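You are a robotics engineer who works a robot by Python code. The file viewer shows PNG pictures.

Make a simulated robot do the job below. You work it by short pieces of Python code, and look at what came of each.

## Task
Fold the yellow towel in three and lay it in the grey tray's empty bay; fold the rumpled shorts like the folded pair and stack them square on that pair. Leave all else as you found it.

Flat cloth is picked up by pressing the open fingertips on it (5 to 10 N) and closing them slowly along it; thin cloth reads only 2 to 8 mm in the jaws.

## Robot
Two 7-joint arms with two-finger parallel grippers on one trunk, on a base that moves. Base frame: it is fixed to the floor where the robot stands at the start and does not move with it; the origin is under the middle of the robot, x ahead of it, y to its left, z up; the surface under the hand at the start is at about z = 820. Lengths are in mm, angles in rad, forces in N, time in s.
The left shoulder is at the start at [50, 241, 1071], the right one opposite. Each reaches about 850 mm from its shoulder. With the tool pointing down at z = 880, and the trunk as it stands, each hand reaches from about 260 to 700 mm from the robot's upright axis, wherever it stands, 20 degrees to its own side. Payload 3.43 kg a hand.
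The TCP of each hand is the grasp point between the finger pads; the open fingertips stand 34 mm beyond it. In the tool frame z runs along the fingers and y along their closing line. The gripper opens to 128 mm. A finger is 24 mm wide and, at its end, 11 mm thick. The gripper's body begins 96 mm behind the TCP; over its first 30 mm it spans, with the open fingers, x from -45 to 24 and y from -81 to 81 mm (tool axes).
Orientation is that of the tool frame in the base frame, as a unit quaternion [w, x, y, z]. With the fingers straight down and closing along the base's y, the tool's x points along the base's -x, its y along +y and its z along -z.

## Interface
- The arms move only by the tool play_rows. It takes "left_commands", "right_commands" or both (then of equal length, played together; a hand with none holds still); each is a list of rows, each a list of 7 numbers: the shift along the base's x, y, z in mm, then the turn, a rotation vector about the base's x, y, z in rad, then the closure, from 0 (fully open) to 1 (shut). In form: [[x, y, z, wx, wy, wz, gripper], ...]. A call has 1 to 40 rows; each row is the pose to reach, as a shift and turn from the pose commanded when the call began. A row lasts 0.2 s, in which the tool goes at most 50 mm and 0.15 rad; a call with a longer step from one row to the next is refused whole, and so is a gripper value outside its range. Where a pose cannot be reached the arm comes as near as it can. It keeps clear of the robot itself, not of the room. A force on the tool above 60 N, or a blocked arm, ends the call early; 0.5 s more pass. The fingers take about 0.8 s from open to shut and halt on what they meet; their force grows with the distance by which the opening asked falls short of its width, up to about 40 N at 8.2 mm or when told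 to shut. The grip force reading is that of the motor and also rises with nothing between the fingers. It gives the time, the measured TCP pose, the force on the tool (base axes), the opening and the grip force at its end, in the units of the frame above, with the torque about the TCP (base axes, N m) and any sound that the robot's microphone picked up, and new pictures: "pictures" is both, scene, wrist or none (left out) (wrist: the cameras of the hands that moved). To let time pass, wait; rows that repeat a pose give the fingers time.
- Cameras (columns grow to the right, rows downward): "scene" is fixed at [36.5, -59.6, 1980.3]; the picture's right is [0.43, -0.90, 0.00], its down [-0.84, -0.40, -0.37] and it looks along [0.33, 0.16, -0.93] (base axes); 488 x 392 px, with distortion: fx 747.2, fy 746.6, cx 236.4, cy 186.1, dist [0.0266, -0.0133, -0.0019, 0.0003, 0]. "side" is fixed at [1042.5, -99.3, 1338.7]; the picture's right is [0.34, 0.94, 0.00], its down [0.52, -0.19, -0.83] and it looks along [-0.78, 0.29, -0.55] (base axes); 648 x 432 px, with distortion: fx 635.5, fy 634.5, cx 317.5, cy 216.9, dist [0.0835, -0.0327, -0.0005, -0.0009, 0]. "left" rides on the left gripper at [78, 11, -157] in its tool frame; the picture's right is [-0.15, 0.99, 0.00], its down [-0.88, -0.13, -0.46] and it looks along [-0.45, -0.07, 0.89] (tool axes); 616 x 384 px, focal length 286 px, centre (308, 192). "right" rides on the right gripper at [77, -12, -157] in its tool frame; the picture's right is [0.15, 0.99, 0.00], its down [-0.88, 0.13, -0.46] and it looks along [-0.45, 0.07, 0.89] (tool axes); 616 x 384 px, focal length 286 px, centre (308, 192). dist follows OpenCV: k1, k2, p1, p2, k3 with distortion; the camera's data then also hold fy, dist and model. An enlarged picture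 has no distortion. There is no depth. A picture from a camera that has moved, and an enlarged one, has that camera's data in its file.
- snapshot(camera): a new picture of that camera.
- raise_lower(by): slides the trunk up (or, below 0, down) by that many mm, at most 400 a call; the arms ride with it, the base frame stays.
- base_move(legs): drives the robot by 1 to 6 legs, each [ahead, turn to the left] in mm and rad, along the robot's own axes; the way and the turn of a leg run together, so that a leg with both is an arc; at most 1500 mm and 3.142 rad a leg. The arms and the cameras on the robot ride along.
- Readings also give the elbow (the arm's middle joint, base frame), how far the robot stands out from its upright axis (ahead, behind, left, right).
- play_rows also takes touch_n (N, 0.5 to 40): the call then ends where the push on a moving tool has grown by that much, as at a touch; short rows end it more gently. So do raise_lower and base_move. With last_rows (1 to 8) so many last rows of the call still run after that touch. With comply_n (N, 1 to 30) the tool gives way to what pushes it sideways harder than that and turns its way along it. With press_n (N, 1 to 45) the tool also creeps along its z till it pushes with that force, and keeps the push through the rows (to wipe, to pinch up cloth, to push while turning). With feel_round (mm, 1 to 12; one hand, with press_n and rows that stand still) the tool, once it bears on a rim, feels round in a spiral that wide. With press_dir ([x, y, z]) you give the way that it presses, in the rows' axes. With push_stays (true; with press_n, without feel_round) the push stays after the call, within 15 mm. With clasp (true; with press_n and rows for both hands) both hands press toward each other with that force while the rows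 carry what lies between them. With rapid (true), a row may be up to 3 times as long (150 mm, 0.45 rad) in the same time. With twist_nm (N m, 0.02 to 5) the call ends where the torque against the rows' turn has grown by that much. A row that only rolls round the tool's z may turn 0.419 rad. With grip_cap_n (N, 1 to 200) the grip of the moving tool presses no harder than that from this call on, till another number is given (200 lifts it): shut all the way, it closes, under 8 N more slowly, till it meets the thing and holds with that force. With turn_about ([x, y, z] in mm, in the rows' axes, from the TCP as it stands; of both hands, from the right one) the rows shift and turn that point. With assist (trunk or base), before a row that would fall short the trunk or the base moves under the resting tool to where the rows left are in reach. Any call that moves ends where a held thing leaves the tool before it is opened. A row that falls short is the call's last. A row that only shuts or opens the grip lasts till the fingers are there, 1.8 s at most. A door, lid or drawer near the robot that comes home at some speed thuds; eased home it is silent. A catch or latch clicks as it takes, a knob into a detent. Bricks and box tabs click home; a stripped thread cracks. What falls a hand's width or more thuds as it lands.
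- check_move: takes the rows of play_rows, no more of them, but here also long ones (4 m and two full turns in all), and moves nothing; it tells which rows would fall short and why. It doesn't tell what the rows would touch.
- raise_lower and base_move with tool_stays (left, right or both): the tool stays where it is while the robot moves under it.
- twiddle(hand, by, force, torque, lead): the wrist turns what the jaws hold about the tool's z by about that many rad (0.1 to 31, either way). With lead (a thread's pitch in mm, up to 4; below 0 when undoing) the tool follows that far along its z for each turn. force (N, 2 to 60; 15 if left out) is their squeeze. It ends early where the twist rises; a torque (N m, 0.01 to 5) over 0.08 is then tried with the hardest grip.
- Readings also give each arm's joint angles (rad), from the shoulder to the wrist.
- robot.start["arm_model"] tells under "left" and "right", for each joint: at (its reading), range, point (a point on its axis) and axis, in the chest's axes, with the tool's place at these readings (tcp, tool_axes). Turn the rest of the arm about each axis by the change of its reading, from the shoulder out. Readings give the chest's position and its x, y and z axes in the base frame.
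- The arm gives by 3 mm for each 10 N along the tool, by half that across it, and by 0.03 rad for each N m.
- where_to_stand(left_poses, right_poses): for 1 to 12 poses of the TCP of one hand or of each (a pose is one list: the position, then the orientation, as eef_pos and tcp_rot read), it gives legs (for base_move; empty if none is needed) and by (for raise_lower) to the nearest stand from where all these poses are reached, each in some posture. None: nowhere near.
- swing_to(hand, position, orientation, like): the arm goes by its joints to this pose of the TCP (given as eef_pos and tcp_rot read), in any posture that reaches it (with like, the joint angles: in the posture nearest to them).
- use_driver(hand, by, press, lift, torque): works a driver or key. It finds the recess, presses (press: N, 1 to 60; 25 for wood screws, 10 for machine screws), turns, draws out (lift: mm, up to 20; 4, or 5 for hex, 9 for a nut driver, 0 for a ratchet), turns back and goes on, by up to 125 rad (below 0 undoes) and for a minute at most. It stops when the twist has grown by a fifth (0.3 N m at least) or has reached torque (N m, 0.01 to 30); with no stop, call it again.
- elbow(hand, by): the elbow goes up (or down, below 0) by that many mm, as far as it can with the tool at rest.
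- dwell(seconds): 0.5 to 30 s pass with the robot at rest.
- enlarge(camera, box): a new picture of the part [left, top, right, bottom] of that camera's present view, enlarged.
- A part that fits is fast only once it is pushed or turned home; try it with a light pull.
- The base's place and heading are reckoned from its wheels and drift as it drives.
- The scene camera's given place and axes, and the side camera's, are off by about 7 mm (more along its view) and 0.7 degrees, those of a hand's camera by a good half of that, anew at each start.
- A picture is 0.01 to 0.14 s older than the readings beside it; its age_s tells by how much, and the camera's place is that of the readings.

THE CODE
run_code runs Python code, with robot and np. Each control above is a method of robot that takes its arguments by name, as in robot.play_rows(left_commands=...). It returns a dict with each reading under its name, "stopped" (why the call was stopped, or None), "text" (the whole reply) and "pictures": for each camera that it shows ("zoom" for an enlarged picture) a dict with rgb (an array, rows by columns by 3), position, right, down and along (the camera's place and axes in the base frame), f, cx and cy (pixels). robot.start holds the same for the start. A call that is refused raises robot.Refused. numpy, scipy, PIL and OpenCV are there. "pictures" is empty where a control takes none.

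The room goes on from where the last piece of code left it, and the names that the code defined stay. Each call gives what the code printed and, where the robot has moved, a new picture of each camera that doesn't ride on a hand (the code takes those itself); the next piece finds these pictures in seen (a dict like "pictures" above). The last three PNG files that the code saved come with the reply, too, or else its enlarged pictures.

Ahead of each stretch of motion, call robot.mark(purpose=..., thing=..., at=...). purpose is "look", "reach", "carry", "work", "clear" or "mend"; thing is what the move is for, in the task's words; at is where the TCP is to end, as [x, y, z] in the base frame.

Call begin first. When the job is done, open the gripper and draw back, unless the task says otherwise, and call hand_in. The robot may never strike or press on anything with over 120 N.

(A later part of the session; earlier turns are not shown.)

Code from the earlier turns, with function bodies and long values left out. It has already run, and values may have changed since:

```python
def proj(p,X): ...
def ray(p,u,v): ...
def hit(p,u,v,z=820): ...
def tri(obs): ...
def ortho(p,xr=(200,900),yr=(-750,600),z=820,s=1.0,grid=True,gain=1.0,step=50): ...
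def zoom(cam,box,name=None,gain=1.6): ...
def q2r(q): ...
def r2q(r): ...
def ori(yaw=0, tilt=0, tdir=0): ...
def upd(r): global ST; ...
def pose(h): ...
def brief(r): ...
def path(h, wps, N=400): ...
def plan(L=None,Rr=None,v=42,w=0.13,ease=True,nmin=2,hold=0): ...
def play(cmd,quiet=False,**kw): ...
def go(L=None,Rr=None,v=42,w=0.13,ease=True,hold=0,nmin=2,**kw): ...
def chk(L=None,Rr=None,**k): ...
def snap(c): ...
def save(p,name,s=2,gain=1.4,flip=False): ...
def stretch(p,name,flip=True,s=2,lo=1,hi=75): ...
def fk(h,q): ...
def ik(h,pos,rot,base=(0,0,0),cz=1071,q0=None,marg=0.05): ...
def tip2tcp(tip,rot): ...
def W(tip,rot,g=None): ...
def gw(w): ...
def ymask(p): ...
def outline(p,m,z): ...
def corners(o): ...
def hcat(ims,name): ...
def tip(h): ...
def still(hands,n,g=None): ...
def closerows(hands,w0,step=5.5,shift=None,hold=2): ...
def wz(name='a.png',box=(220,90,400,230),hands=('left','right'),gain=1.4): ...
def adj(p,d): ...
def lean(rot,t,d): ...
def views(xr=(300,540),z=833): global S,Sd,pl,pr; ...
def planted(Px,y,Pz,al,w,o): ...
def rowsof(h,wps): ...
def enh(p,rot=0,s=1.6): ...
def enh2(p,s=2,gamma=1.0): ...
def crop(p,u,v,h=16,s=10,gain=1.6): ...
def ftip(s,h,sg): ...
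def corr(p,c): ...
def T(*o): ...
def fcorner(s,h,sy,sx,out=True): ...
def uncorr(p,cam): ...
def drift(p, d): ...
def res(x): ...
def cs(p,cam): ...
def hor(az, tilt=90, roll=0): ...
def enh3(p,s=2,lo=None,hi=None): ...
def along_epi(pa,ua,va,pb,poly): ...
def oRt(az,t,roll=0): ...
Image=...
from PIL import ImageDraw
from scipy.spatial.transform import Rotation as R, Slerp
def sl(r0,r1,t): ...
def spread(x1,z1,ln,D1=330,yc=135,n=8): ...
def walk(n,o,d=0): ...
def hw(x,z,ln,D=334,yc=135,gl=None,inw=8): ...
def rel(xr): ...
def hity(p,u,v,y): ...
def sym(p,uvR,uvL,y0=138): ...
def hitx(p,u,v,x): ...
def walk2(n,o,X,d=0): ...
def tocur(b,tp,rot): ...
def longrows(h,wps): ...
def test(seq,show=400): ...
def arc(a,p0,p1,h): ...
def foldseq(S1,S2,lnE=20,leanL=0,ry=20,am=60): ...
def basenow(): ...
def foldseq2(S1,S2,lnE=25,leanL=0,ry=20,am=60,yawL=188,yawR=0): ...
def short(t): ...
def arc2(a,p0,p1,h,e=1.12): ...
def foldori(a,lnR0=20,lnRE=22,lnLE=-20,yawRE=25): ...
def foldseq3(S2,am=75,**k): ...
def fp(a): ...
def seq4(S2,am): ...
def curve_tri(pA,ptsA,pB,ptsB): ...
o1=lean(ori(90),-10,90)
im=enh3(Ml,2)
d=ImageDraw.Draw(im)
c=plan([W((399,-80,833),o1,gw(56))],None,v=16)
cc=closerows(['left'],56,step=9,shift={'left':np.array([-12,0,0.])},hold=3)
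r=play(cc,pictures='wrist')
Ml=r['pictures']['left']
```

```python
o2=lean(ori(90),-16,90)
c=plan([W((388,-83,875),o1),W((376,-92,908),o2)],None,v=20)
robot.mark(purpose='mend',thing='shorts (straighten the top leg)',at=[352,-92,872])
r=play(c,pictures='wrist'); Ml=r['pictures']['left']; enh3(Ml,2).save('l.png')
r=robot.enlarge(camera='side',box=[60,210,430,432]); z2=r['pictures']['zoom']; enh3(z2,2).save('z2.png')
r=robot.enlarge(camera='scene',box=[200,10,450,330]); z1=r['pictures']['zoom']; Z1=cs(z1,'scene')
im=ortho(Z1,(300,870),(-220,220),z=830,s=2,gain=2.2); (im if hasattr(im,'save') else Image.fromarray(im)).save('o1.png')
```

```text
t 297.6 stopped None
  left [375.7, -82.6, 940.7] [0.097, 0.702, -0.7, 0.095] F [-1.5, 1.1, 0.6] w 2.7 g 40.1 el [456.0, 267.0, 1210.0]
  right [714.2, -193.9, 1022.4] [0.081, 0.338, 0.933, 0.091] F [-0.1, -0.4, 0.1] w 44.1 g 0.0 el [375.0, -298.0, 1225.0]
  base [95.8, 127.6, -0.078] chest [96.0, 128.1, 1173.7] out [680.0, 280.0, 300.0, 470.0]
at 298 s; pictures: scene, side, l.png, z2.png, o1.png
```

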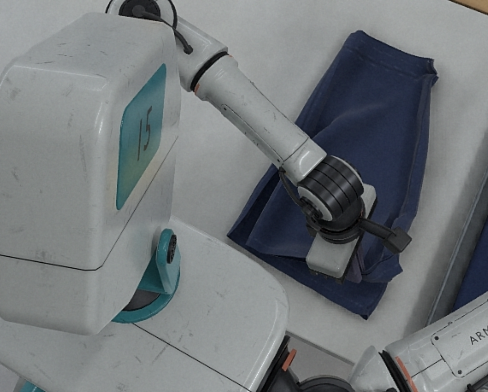

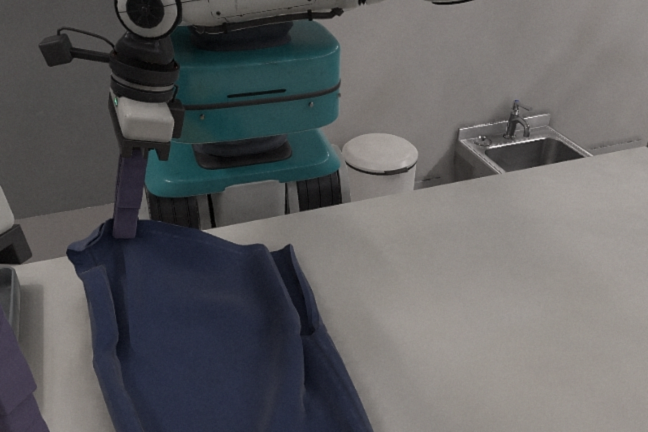

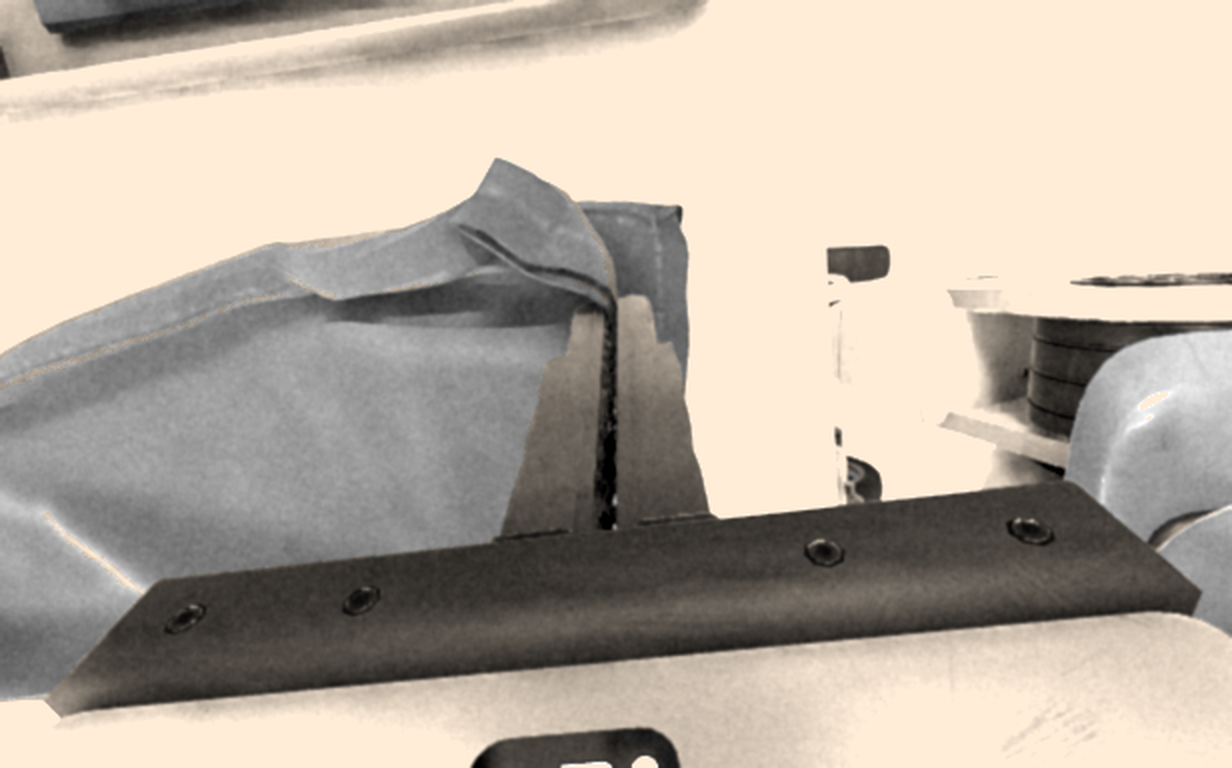

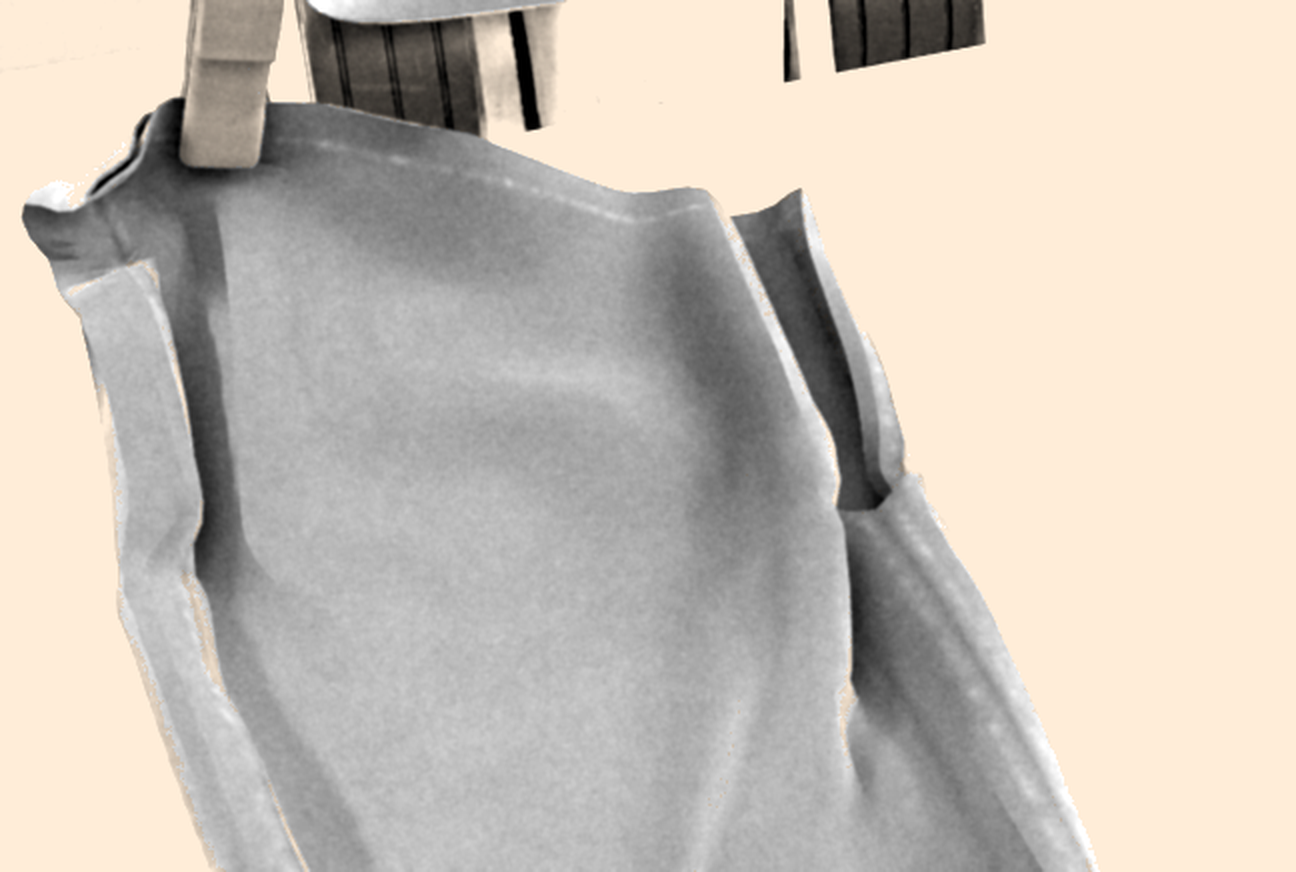

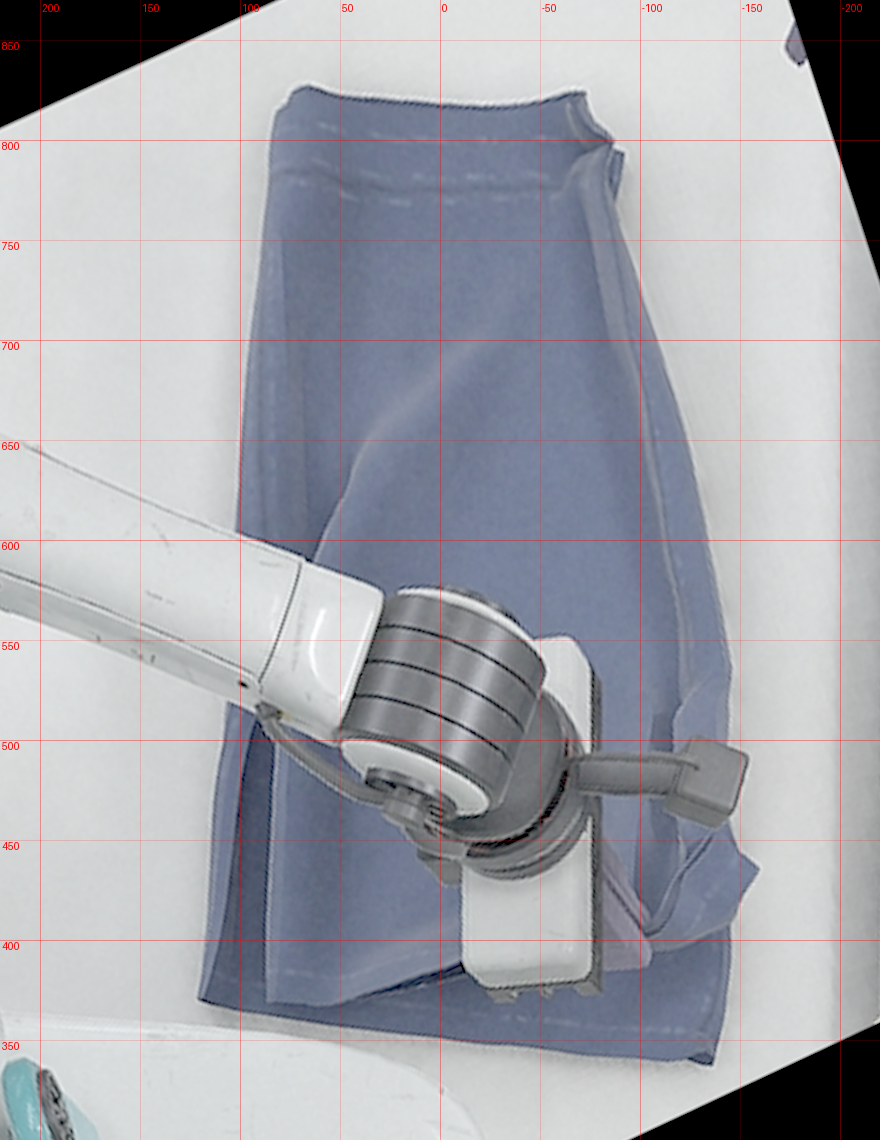

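```python
o3=lean(ori(90),-14,90)
c=plan([W((364,-97,875),o2),W((354,-100,836),o3)],None,v=20)
print(robot.check_move(**c)['text'][:200])
r=play(c,quiet=True)
tL=tip('left'); rl=pose('left')[1]; g=gw(40)
oPL=lean(ori(90),-8,90)
c=plan([W(tL+[-10,0,2],rl,g),W(tL+[-30,0,12],rl,g),W(tL+[-25,10,60],rl,g),W((440,40,960),oPL,gw(60))],None,v=30)
for row in c['left_commands']: row[6]=min(row[6],g)
c['left_commands']=[[0,0,0,0,0,0,gw(20)],[0,0,0,0,0,0,g]]+c['left_commands']
t=robot.check_move(**c)['text']; print(t[:300])
if t.startswith('every'):
    robot.mark(purpose='clear',thing='shorts (let go of the hem)',at=[440,45,994])
    r=play(c,pictures='wrist'); Ml=r['pictures']['left']; enh3(Ml,2).save('l.png')
    r=robot.enlarge(camera='side',box=[60,210,430,432]); z2=r['pictures']['zoom']; enh3(z2,2).save('z2.png')
    r=robot.enlarge(camera='scene',box=[200,10,450,330]); z1=r['pictures']['zoom']; Z1=cs(z1,'scene')
    im=ortho(Z1,(300,870),(-220,220),z=830,s=2,gain=2.2); (im if hasattr(im,'save') else Image.fromarray(im)).save('o1.png')
```

```text
every row is in reach
every row is in reach
t 303.4 stopped None
  left [440.1, 45.2, 993.2] [-0.049, -0.704, 0.707, -0.05] F [-1.1, 0.2, 0.8] w 59.7 g 0.0 el [467.0, 377.1, 1236.0]
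  right [714.2, -193.9, 1022.4] [0.081, 0.338, 0.933, 0.091] F [0.3, -0.8, 0.2] w 44.1 g 0.0 el [375.0, -298.0, 1225.0]
  base [95.8, 127.5, -0.078] chest [96.0, 128.2, 1173.7] out [680.0, 280.0, 320.0, 470.0]
at 303 s; pictures: scene, side, l.png, z2.png, o1.png
```

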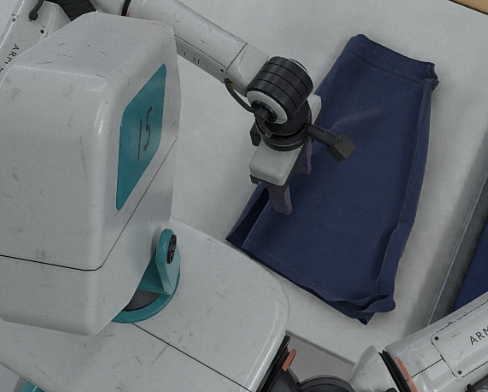

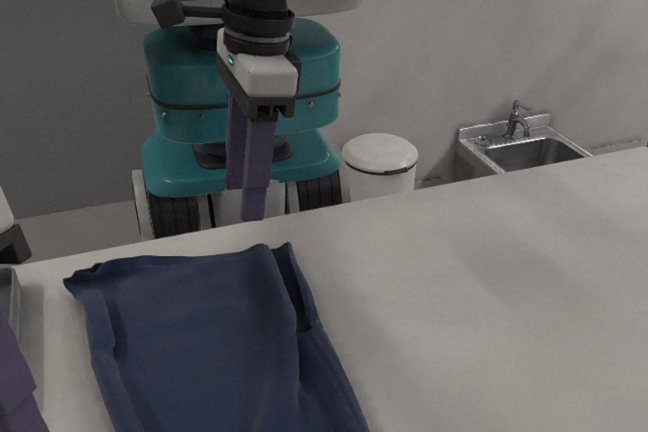

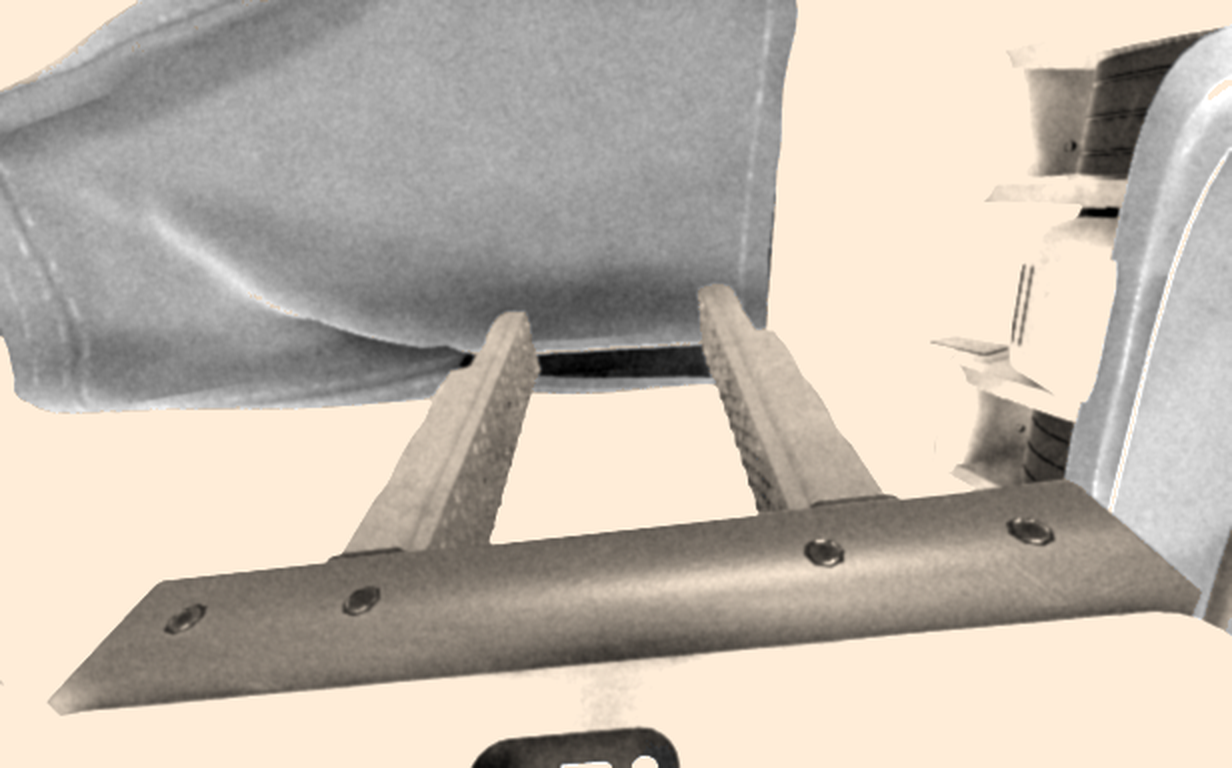

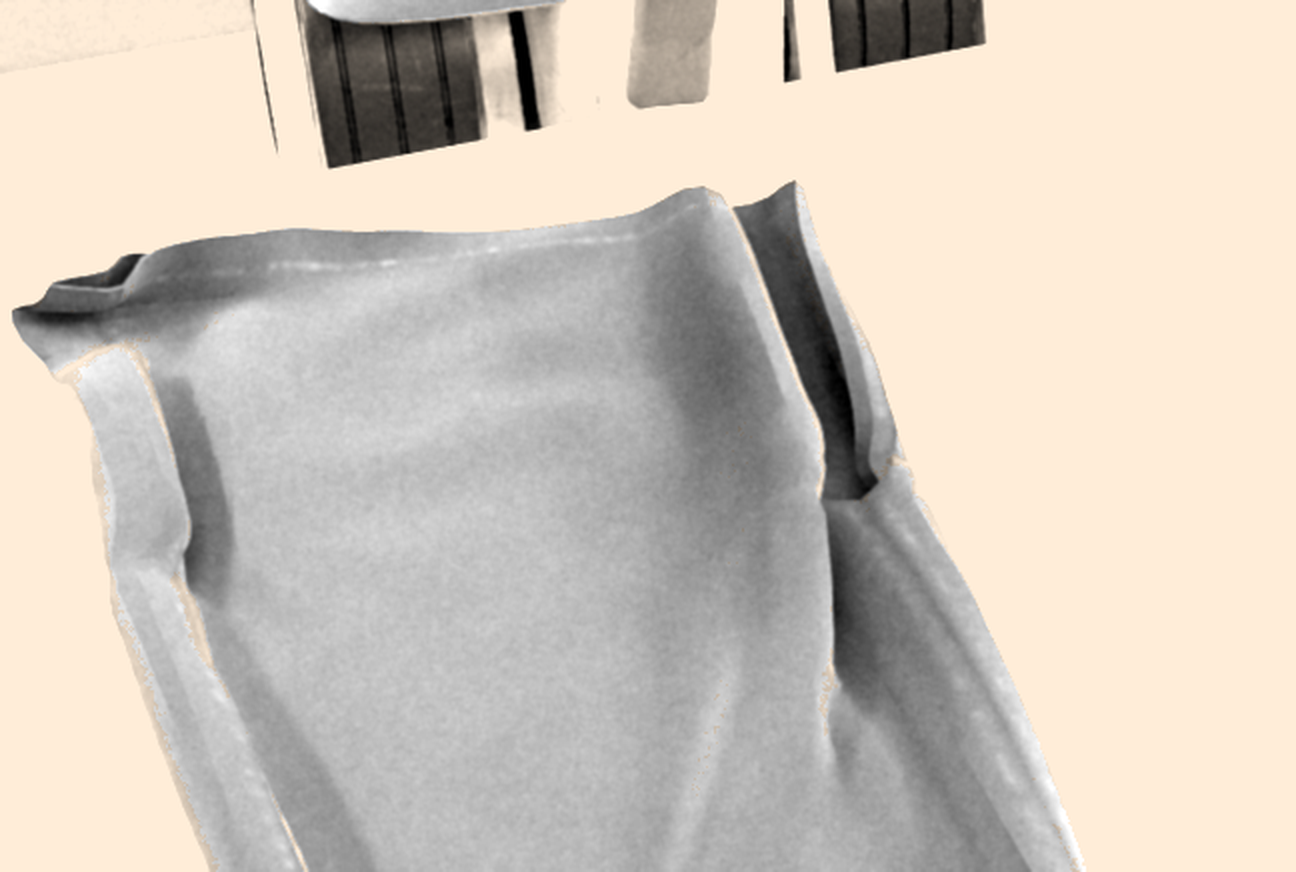

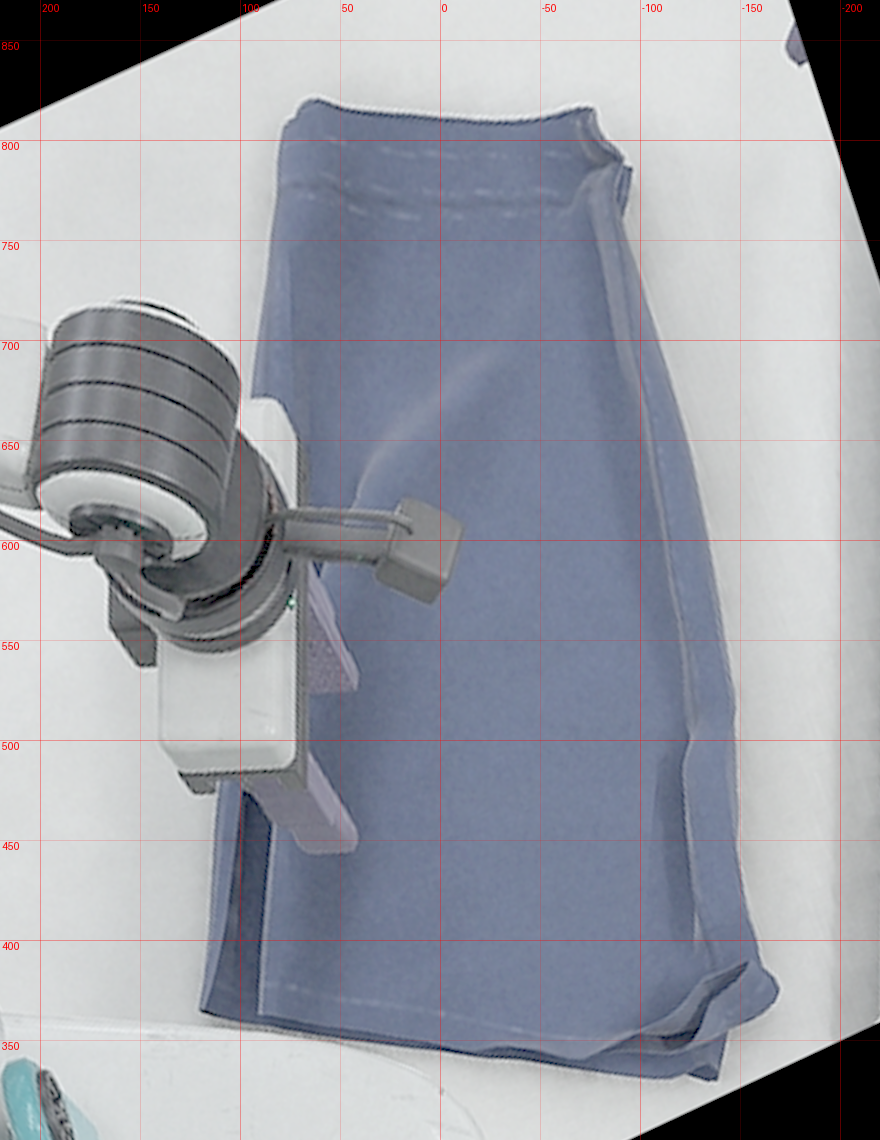

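```python
Z2=cs(z2,'side')
r=robot.enlarge(camera='scene',box=[340,50,460,320]); y1=r['pictures']['zoom']; Y1=cs(y1,'scene'); enh3(y1,2.5).save('z1.png')
def ontop(P,pts,z): return [proj(P,np.array([x,y,z])) for x,y in pts]
pts=ontop(Y1,[(410,-128),(470,-122),(520,-126),(570,-118),(600,-113)],830)
_=curve_tri(Y1,pts,Z2,np.array([(130,348),(170,440),(188,540),(182,585),(210,660),(260,770),(302,868)])/2)
oLs=lean(ori(90),-15,90); oRs=ori(-79); uR=np.array([np.cos(np.radians(-79)),np.sin(np.radians(-79)),0])
R0=np.array([665,-74,836.])
cA=plan([W((465,-70,900),oLs,gw(90)),W((465,-98,858),oLs,gw(90)),W((465,-99,837),oLs,gw(90)),W((465,-130,840),oLs),W((465,-168,832),oLs)],
        [W((680,-110,920),ori(-65),gw(90)),W(R0+[0,0,22],oRs,gw(90)),W(R0,oRs,gw(90)),W(R0+uR*31+[0,0,3],oRs),W(R0+uR*69-[0,0,5],oRs)],v=34)
print(robot.check_move(**cA)['text'][:600])
```

```text
[317. 329.] [ 409. -128.  834.] [0.0, 0.0]
[331. 279.] [ 488. -124.  782.] [0.0, 0.0]
[350. 242.] [ 492. -122.  897.] [0.0, 0.0]
[359. 202.] [ 564. -117.  842.] [0.0, 0.0]
[364. 179.] [ 593. -112.  845.] [0.0, 0.0]
Traceback (most recent call last):
  File "code123", line 10, in <module>
    [W((680,-110,920),ori(-65),gw(90)),W(R0+[0,0,22],oRs,gw(90)),W(R0,oRs,gw(90)),W(R0+uR*31+[0,0,3],oRs),W(R0+uR*69-[0,0,5],oRs)],v=34)
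                      ~~~^^^^^
  File "code4", line 11, in ori
    return R.from_rotvec(ax*np.radians(tilt))*R.from_euler('z',yaw,degrees=True)*R0
           ~~~~~~~~~~~~~~~~~~~~~~~~~~~~~~~~~~~~~~~~~~~~~~~~~~~~~~~~~~~~~~~~~~~~~^~~
TypeError: Argument 'other' has incorrect type (expected scipy.spatial.transform._rotation.Rotation, got numpy.ndarray)
at 303 s; pictures: z1.png
```

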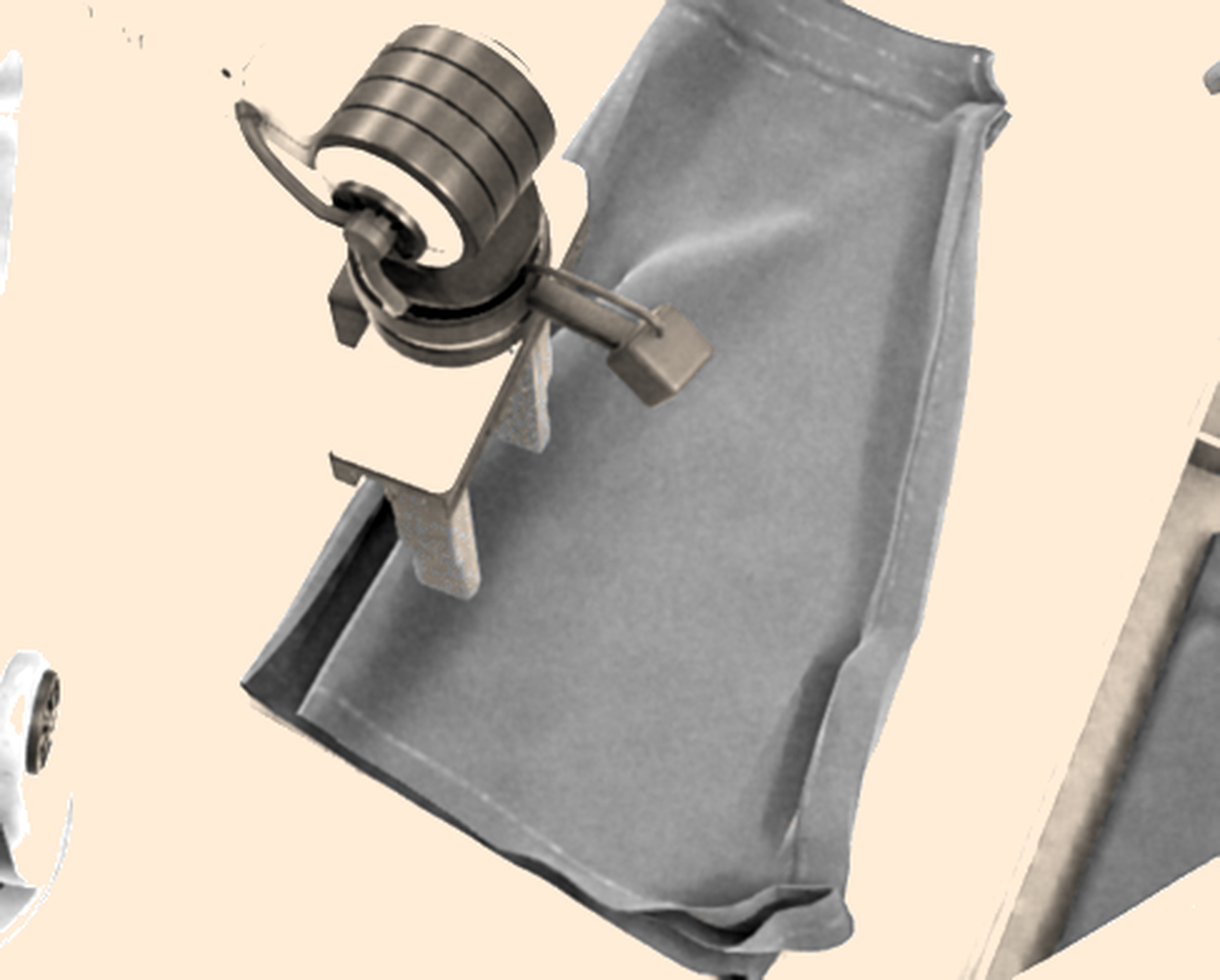

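```python
R0=R.from_matrix(np.diag([-1.,1,-1]))
print(np.degrees((lean(ori(90),-8,90).inv()*pose('left')[1]).magnitude()))
Q0=np.array([665,-74,833.])
cA=plan([W((465,-70,900),oLs,gw(90)),W((465,-98,858),oLs,gw(90)),W((465,-99,835),oLs,gw(90))],
        [W((680,-110,920),ori(-65),gw(90)),W(Q0+[0,0,22],oRs,gw(90)),W(Q0,oRs,gw(90))],v=34)
cB=plan([W((465,-70,900),oLs,gw(90)),W((465,-99,835),oLs,gw(90)),W((465,-130,838),oLs),W((465,-168,831),oLs)],
        [W((680,-110,920),ori(-65),gw(90)),W(Q0,oRs,gw(90)),W(Q0+uR*31+[0,0,3],oRs),W(Q0+uR*69-[0,0,4],oRs)],v=34)
print(robot.check_move(**cB)['text'][:600])
```

```text
0.2575997508339388
left hand would fall short: row 10, 11 (row 10: the arm would meet the robot's body; short by 28.0 mm and 0.0 rad; no clear posture reaches the last pose from here; it does with the tool turned by [-0.192, -0.175, 0.052] rad about the base axes; with assist the robot looks for a place from which the rows are in reach)
at 303 s; pictures: scene, side
```

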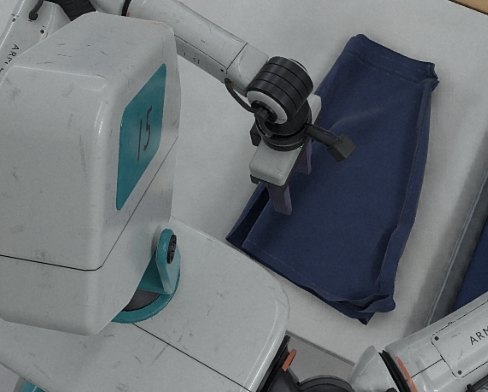

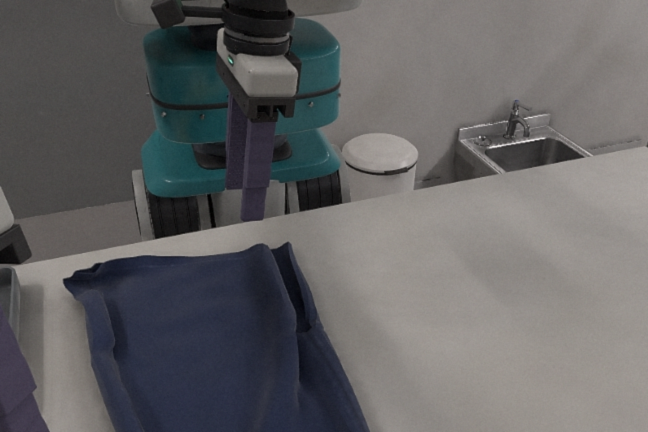

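```python
oLs2=lean(ori(90),-30,90)
cB=plan([W((465,-70,900),oLs,gw(90)),W((465,-99,835),oLs,gw(90)),W((465,-130,839),sl(oLs,oLs2,.5)),W((465,-168,834),oLs2)],
        [W((680,-110,920),ori(-65),gw(90)),W(Q0,oRs,gw(90)),W(Q0+uR*31+[0,0,3],oRs),W(Q0+uR*69-[0,0,4],oRs)],v=34)
t=robot.check_move(**cB)['text']; print(t[:400])
if t.startswith('every'):
    robot.mark(purpose='mend',thing='shorts (turned-back strip at the side seam)',at=[465,-151,863])
    r=play(cA,pictures='wrist'); Nl,Nr=r['pictures']['left'],r['pictures']['right']
    hcat([enh3(Nl,1.5),enh3(Nr,1.5)],'h.png')
    r=robot.enlarge(camera='side',box=[40,210,330,432]); z2=r['pictures']['zoom']; enh3(z2,2).save('z2.png')
```

```text
every row is in reach
t 305.7 stopped None
  left [464.6, -90.7, 868.1] [0.09, 0.703, -0.7, 0.091] F [-3.3, -0.3, -0.2] w 89.7 g 0.0 el [456.0, 264.0, 1154.0]
  right [665.2, -73.9, 866.4] [-0.003, 0.635, 0.772, -0.002] F [0.9, 0.7, -0.4] w 90.1 g 0.1 el [418.0, -228.0, 1173.0]
  base [95.8, 127.6, -0.078] chest [96.0, 128.2, 1171.5] out [650.0, 280.0, 300.0, 400.0]
at 307 s; pictures: scene, side, h.png, z2.png
```

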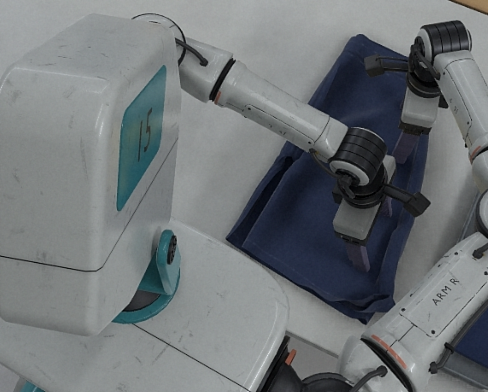

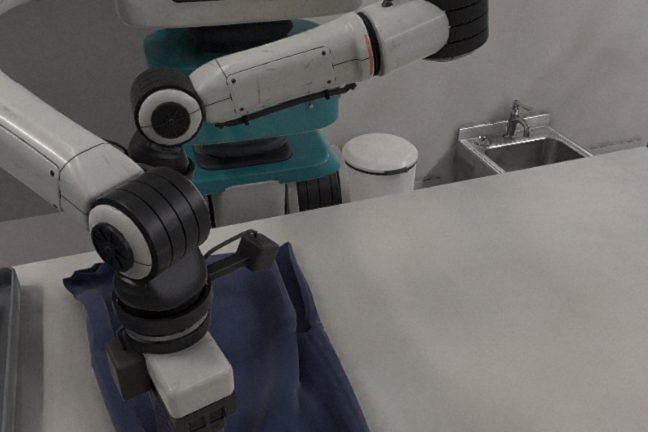

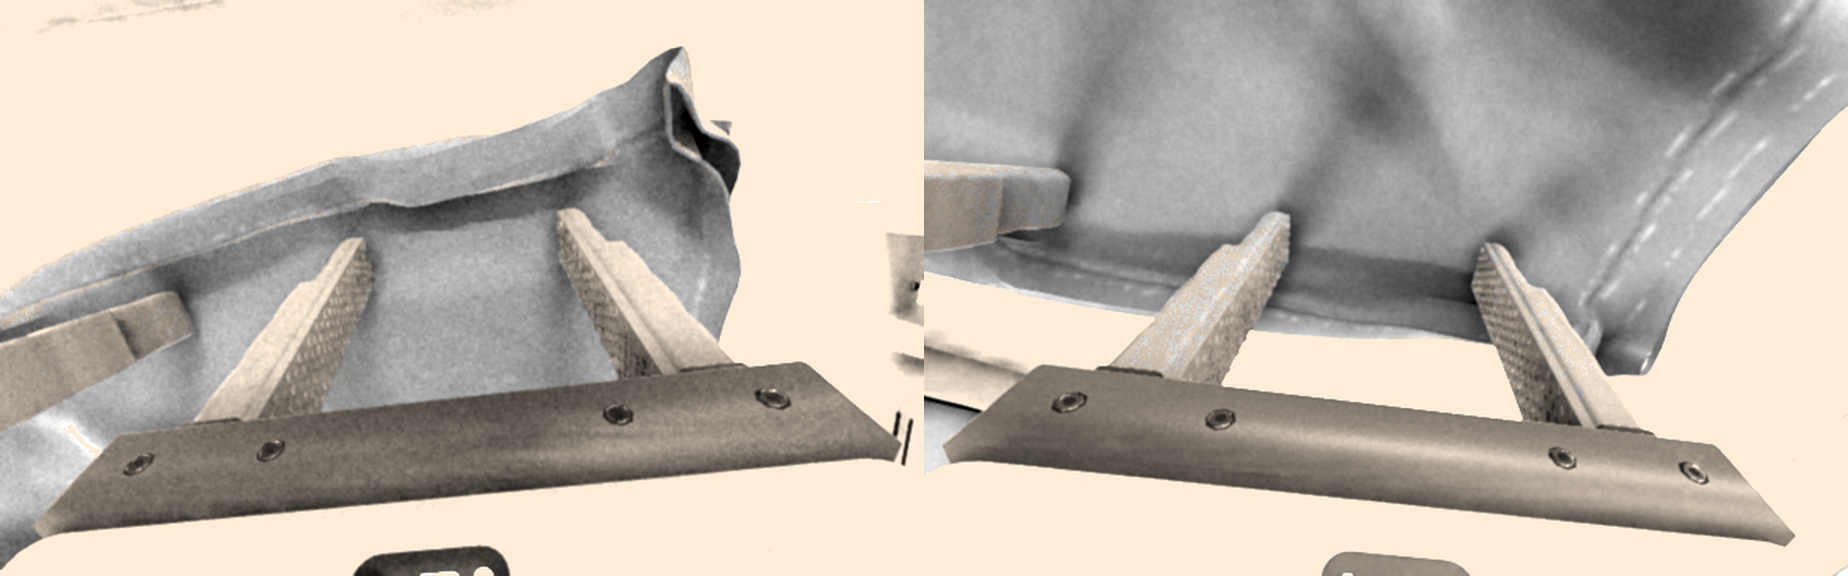

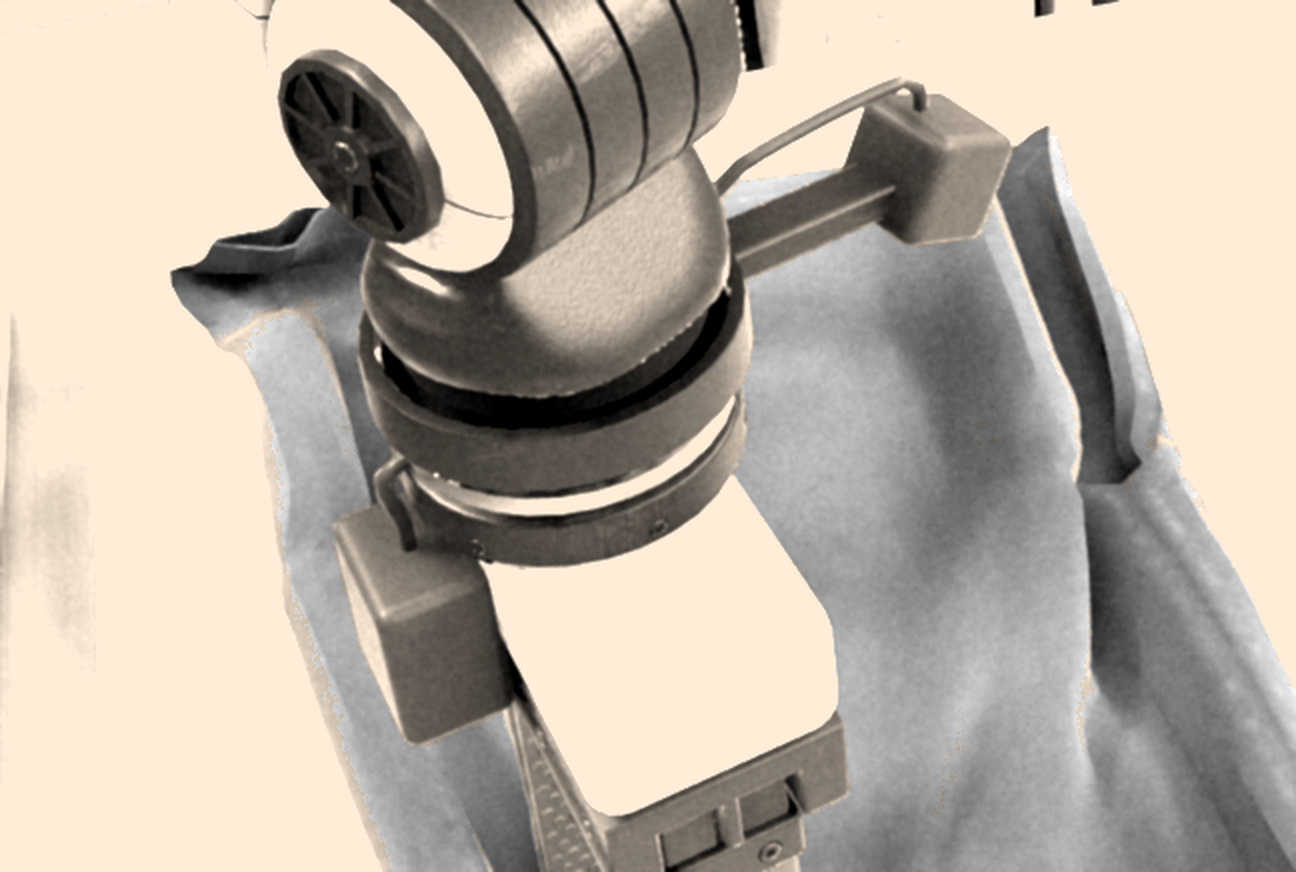

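```python
L0=np.array([465,-99,835.]); uL=np.array([0,-1.,0])
prof=[(4,5),(16,7),(32,8),(50,4),(66,-2)]
c=plan([W(L0+uL*s+[0,0,h+s/22],sl(oLs,oLs2,s/66)) for s,h in prof],[W(Q0+uR*s+[0,0,h],oRs) for s,h in prof],v=10)
t=robot.check_move(**c)['text']; print(len(c['left_commands']),t[:400])
if t.startswith('every'):
    r=play(c,pictures='wrist'); Nl,Nr=r['pictures']['left'],r['pictures']['right']
    hcat([enh3(Nl,1.5),enh3(Nr,1.5)],'h.png')
    r=robot.enlarge(camera='scene',box=[200,10,470,340]); z1=r['pictures']['zoom']; Z1=cs(z1,'scene')
    im=ortho(Z1,(300,870),(-240,200),z=830,s=2,gain=2.2); (im if hasattr(im,'save') else Image.fromarray(im)).save('o1.png')
```

```text
9 every row is in reach
t 309.3 stopped None
  left [464.7, -148.9, 865.6] [-0.183, -0.681, 0.685, -0.182] F [-1.8, -0.3, -1.1] w 89.7 g 0.1 el [453.0, 265.0, 1124.0]
  right [677.2, -138.9, 865.6] [0.002, 0.635, 0.772, 0.0] F [0.1, 1.4, 0.7] w 90.1 g 0.0 el [407.0, -254.0, 1170.0]
  base [95.8, 127.5, -0.078] chest [95.9, 128.0, 1171.5] out [670.0, 280.0, 300.0, 430.0]
at 309 s; pictures: scene, side, h.png, o1.png
```

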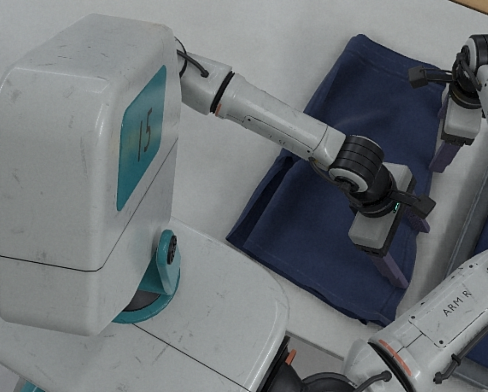

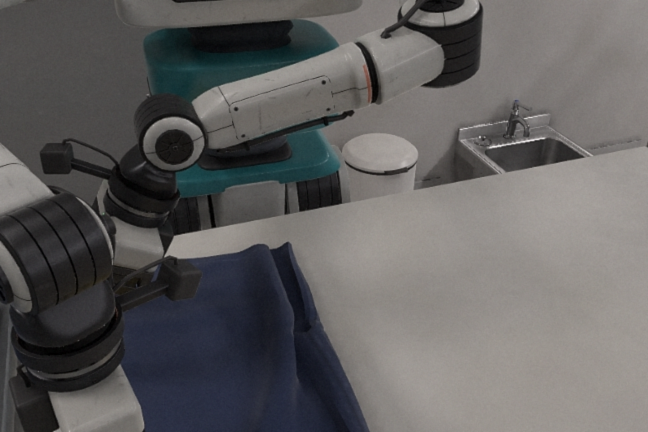

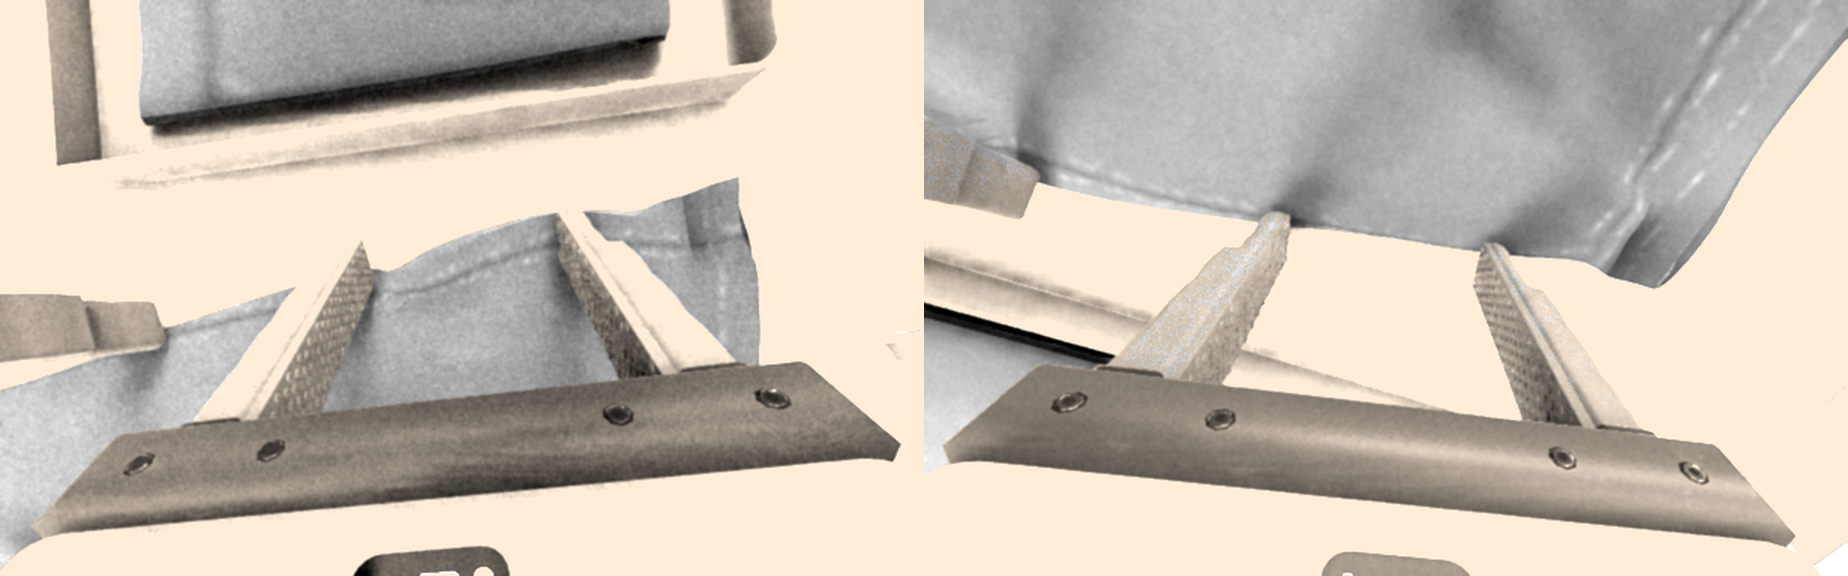

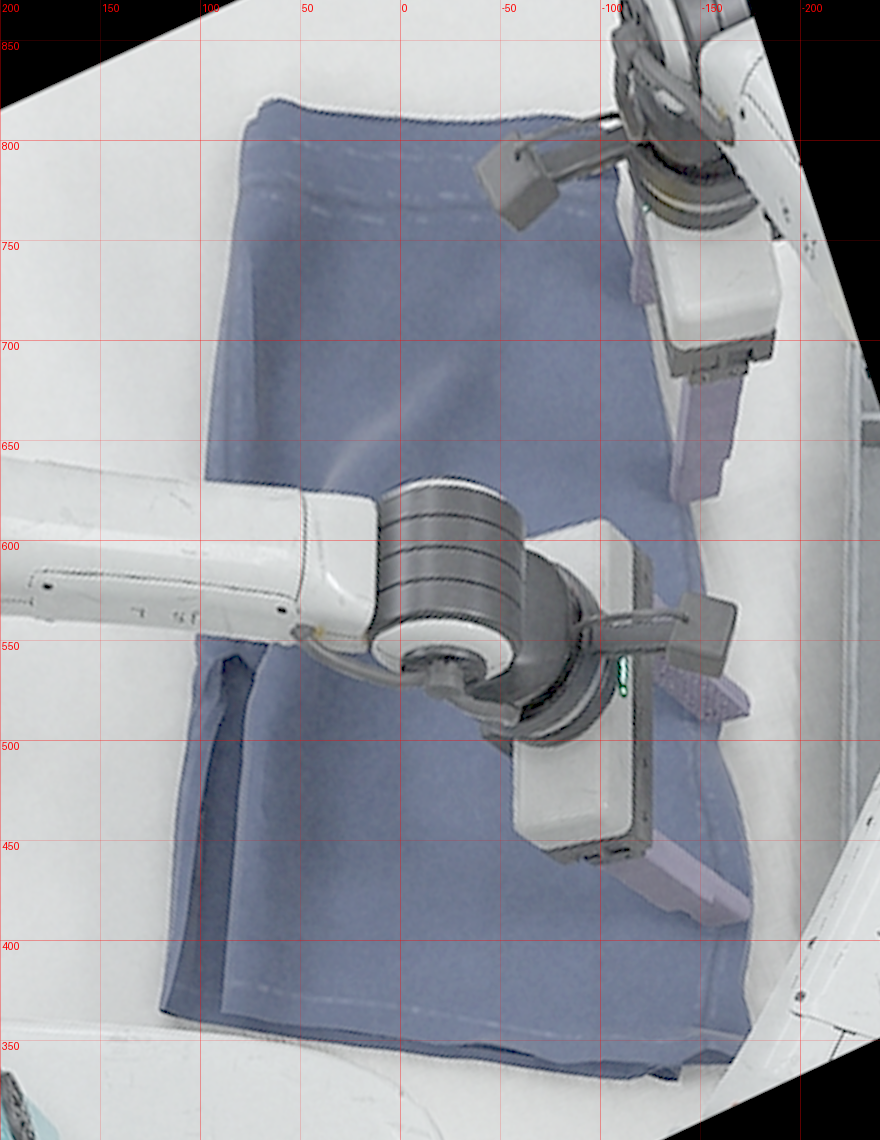

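```python
print(tip('left'),tip('right'),basenow())
Nl=snap('left'); Nr=snap('right')
r=robot.enlarge(camera='left',box=[20,0,540,140]); zM=r['pictures']['zoom']
save(zM,'zm.png',s=2,gain=1.5)
for n,uv in dict(far_top=(141,113),far_bot=(147,128),near_top=(665,33),near_bot=(665,40)).items():
    print(n,[hit(Nl,uv[0]/1.5,uv[1]/1.5,z_).round() for z_ in (826,836,845)])
print('hem corner',hit(Nl,738/1.5,178/1.5,828).round(),'waist corner',hit(Nr,(1660-924)/1.5,287/1.5,830).round())
```

```text
[ 464.60387745 -165.85872445  836.13150113] [ 677.30507469 -138.98642802  831.60027221] [ 95.8   127.5    -0.078]
far_top [array([ 627., -266.,  826.]), array([ 618., -259.,  836.]), array([ 611., -254.,  845.])]
far_bot [array([ 624., -257.,  826.]), array([ 616., -251.,  836.]), array([ 609., -246.,  845.])]
near_top [array([ 350., -261.,  826.]), array([ 355., -255.,  836.]), array([ 359., -250.,  845.])]
near_bot [array([ 350., -257.,  826.]), array([ 355., -251.,  836.]), array([ 359., -246.,  845.])]
hem corner [ 328. -183.  828.] waist corner [ 814. -112.  830.]
at 309 s; pictures: zm.png
```

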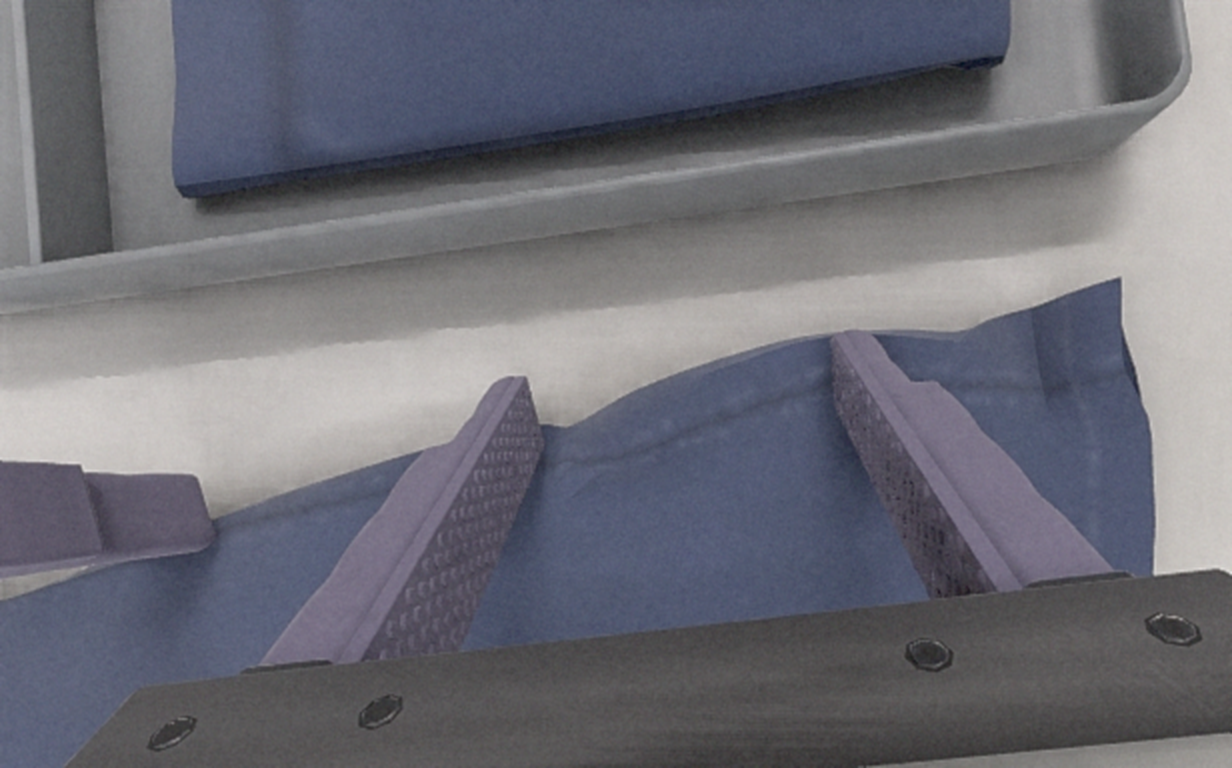

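```python
tL=tip('left'); tR=tip('right'); rl=pose('left')[1]; rr=pose('right')[1]
oPL=lean(ori(86),12,-94); oPR=lean(ori(-94),12,86)
g=gw(70)
c=plan([W(tL+[0,4,35],rl,gw(88)),W((500,-60,915),sl(rl,oPL,.5),g),W((543,62,915),oPL,g)],
       [W(tR+[0,-2,35],rr,gw(88)),W((630,-185,915),sl(rr,oPR,.5),g),W((531,-112,915),oPR,g)],v=34)
t=robot.check_move(**c)['text']; print(len(c['left_commands']),t[:500])
if t.startswith('every'):
    robot.mark(purpose='reach',thing='shorts (cross-fold line)',at=[543,69,860])
    r=play(c,pictures='wrist'); Ol,Or=r['pictures']['left'],r['pictures']['right']
    hcat([enh3(Ol,1.5),enh3(Or,1.5)],'h.png')
    r=robot.enlarge(camera='scene',box=[200,10,470,340]); z1=r['pictures']['zoom']; Z1=cs(z1,'scene')
    im=ortho(Z1,(300,870),(-240,200),z=835,s=2,gain=2.2); (im if hasattr(im,'save') else Image.fromarray(im)).save('o1.png')
    r=robot.enlarge(camera='side',box=[30,210,400,432]); z2=r['pictures']['zoom']; enh3(z2,2).save('z2.png')
```

```text
10 every row is in reach
t 311.7 stopped None
  left [543.6, 70.2, 948.1] [-0.079, -0.68, 0.725, -0.072] F [-1.8, 0.4, 1.9] w 69.2 g 0.0 el [470.0, 410.0, 1194.0]
  right [530.3, -119.5, 948.7] [-0.072, 0.729, 0.676, 0.078] F [0.0, -0.1, -1.1] w 69.2 g 0.1 el [304.0, -370.0, 1207.0]
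  base [95.8, 127.5, -0.078] chest [96.0, 128.1, 1171.7] out [520.0, 280.0, 360.0, 550.0]
at 312 s; pictures: scene, side, h.png, o1.png, z2.png
```

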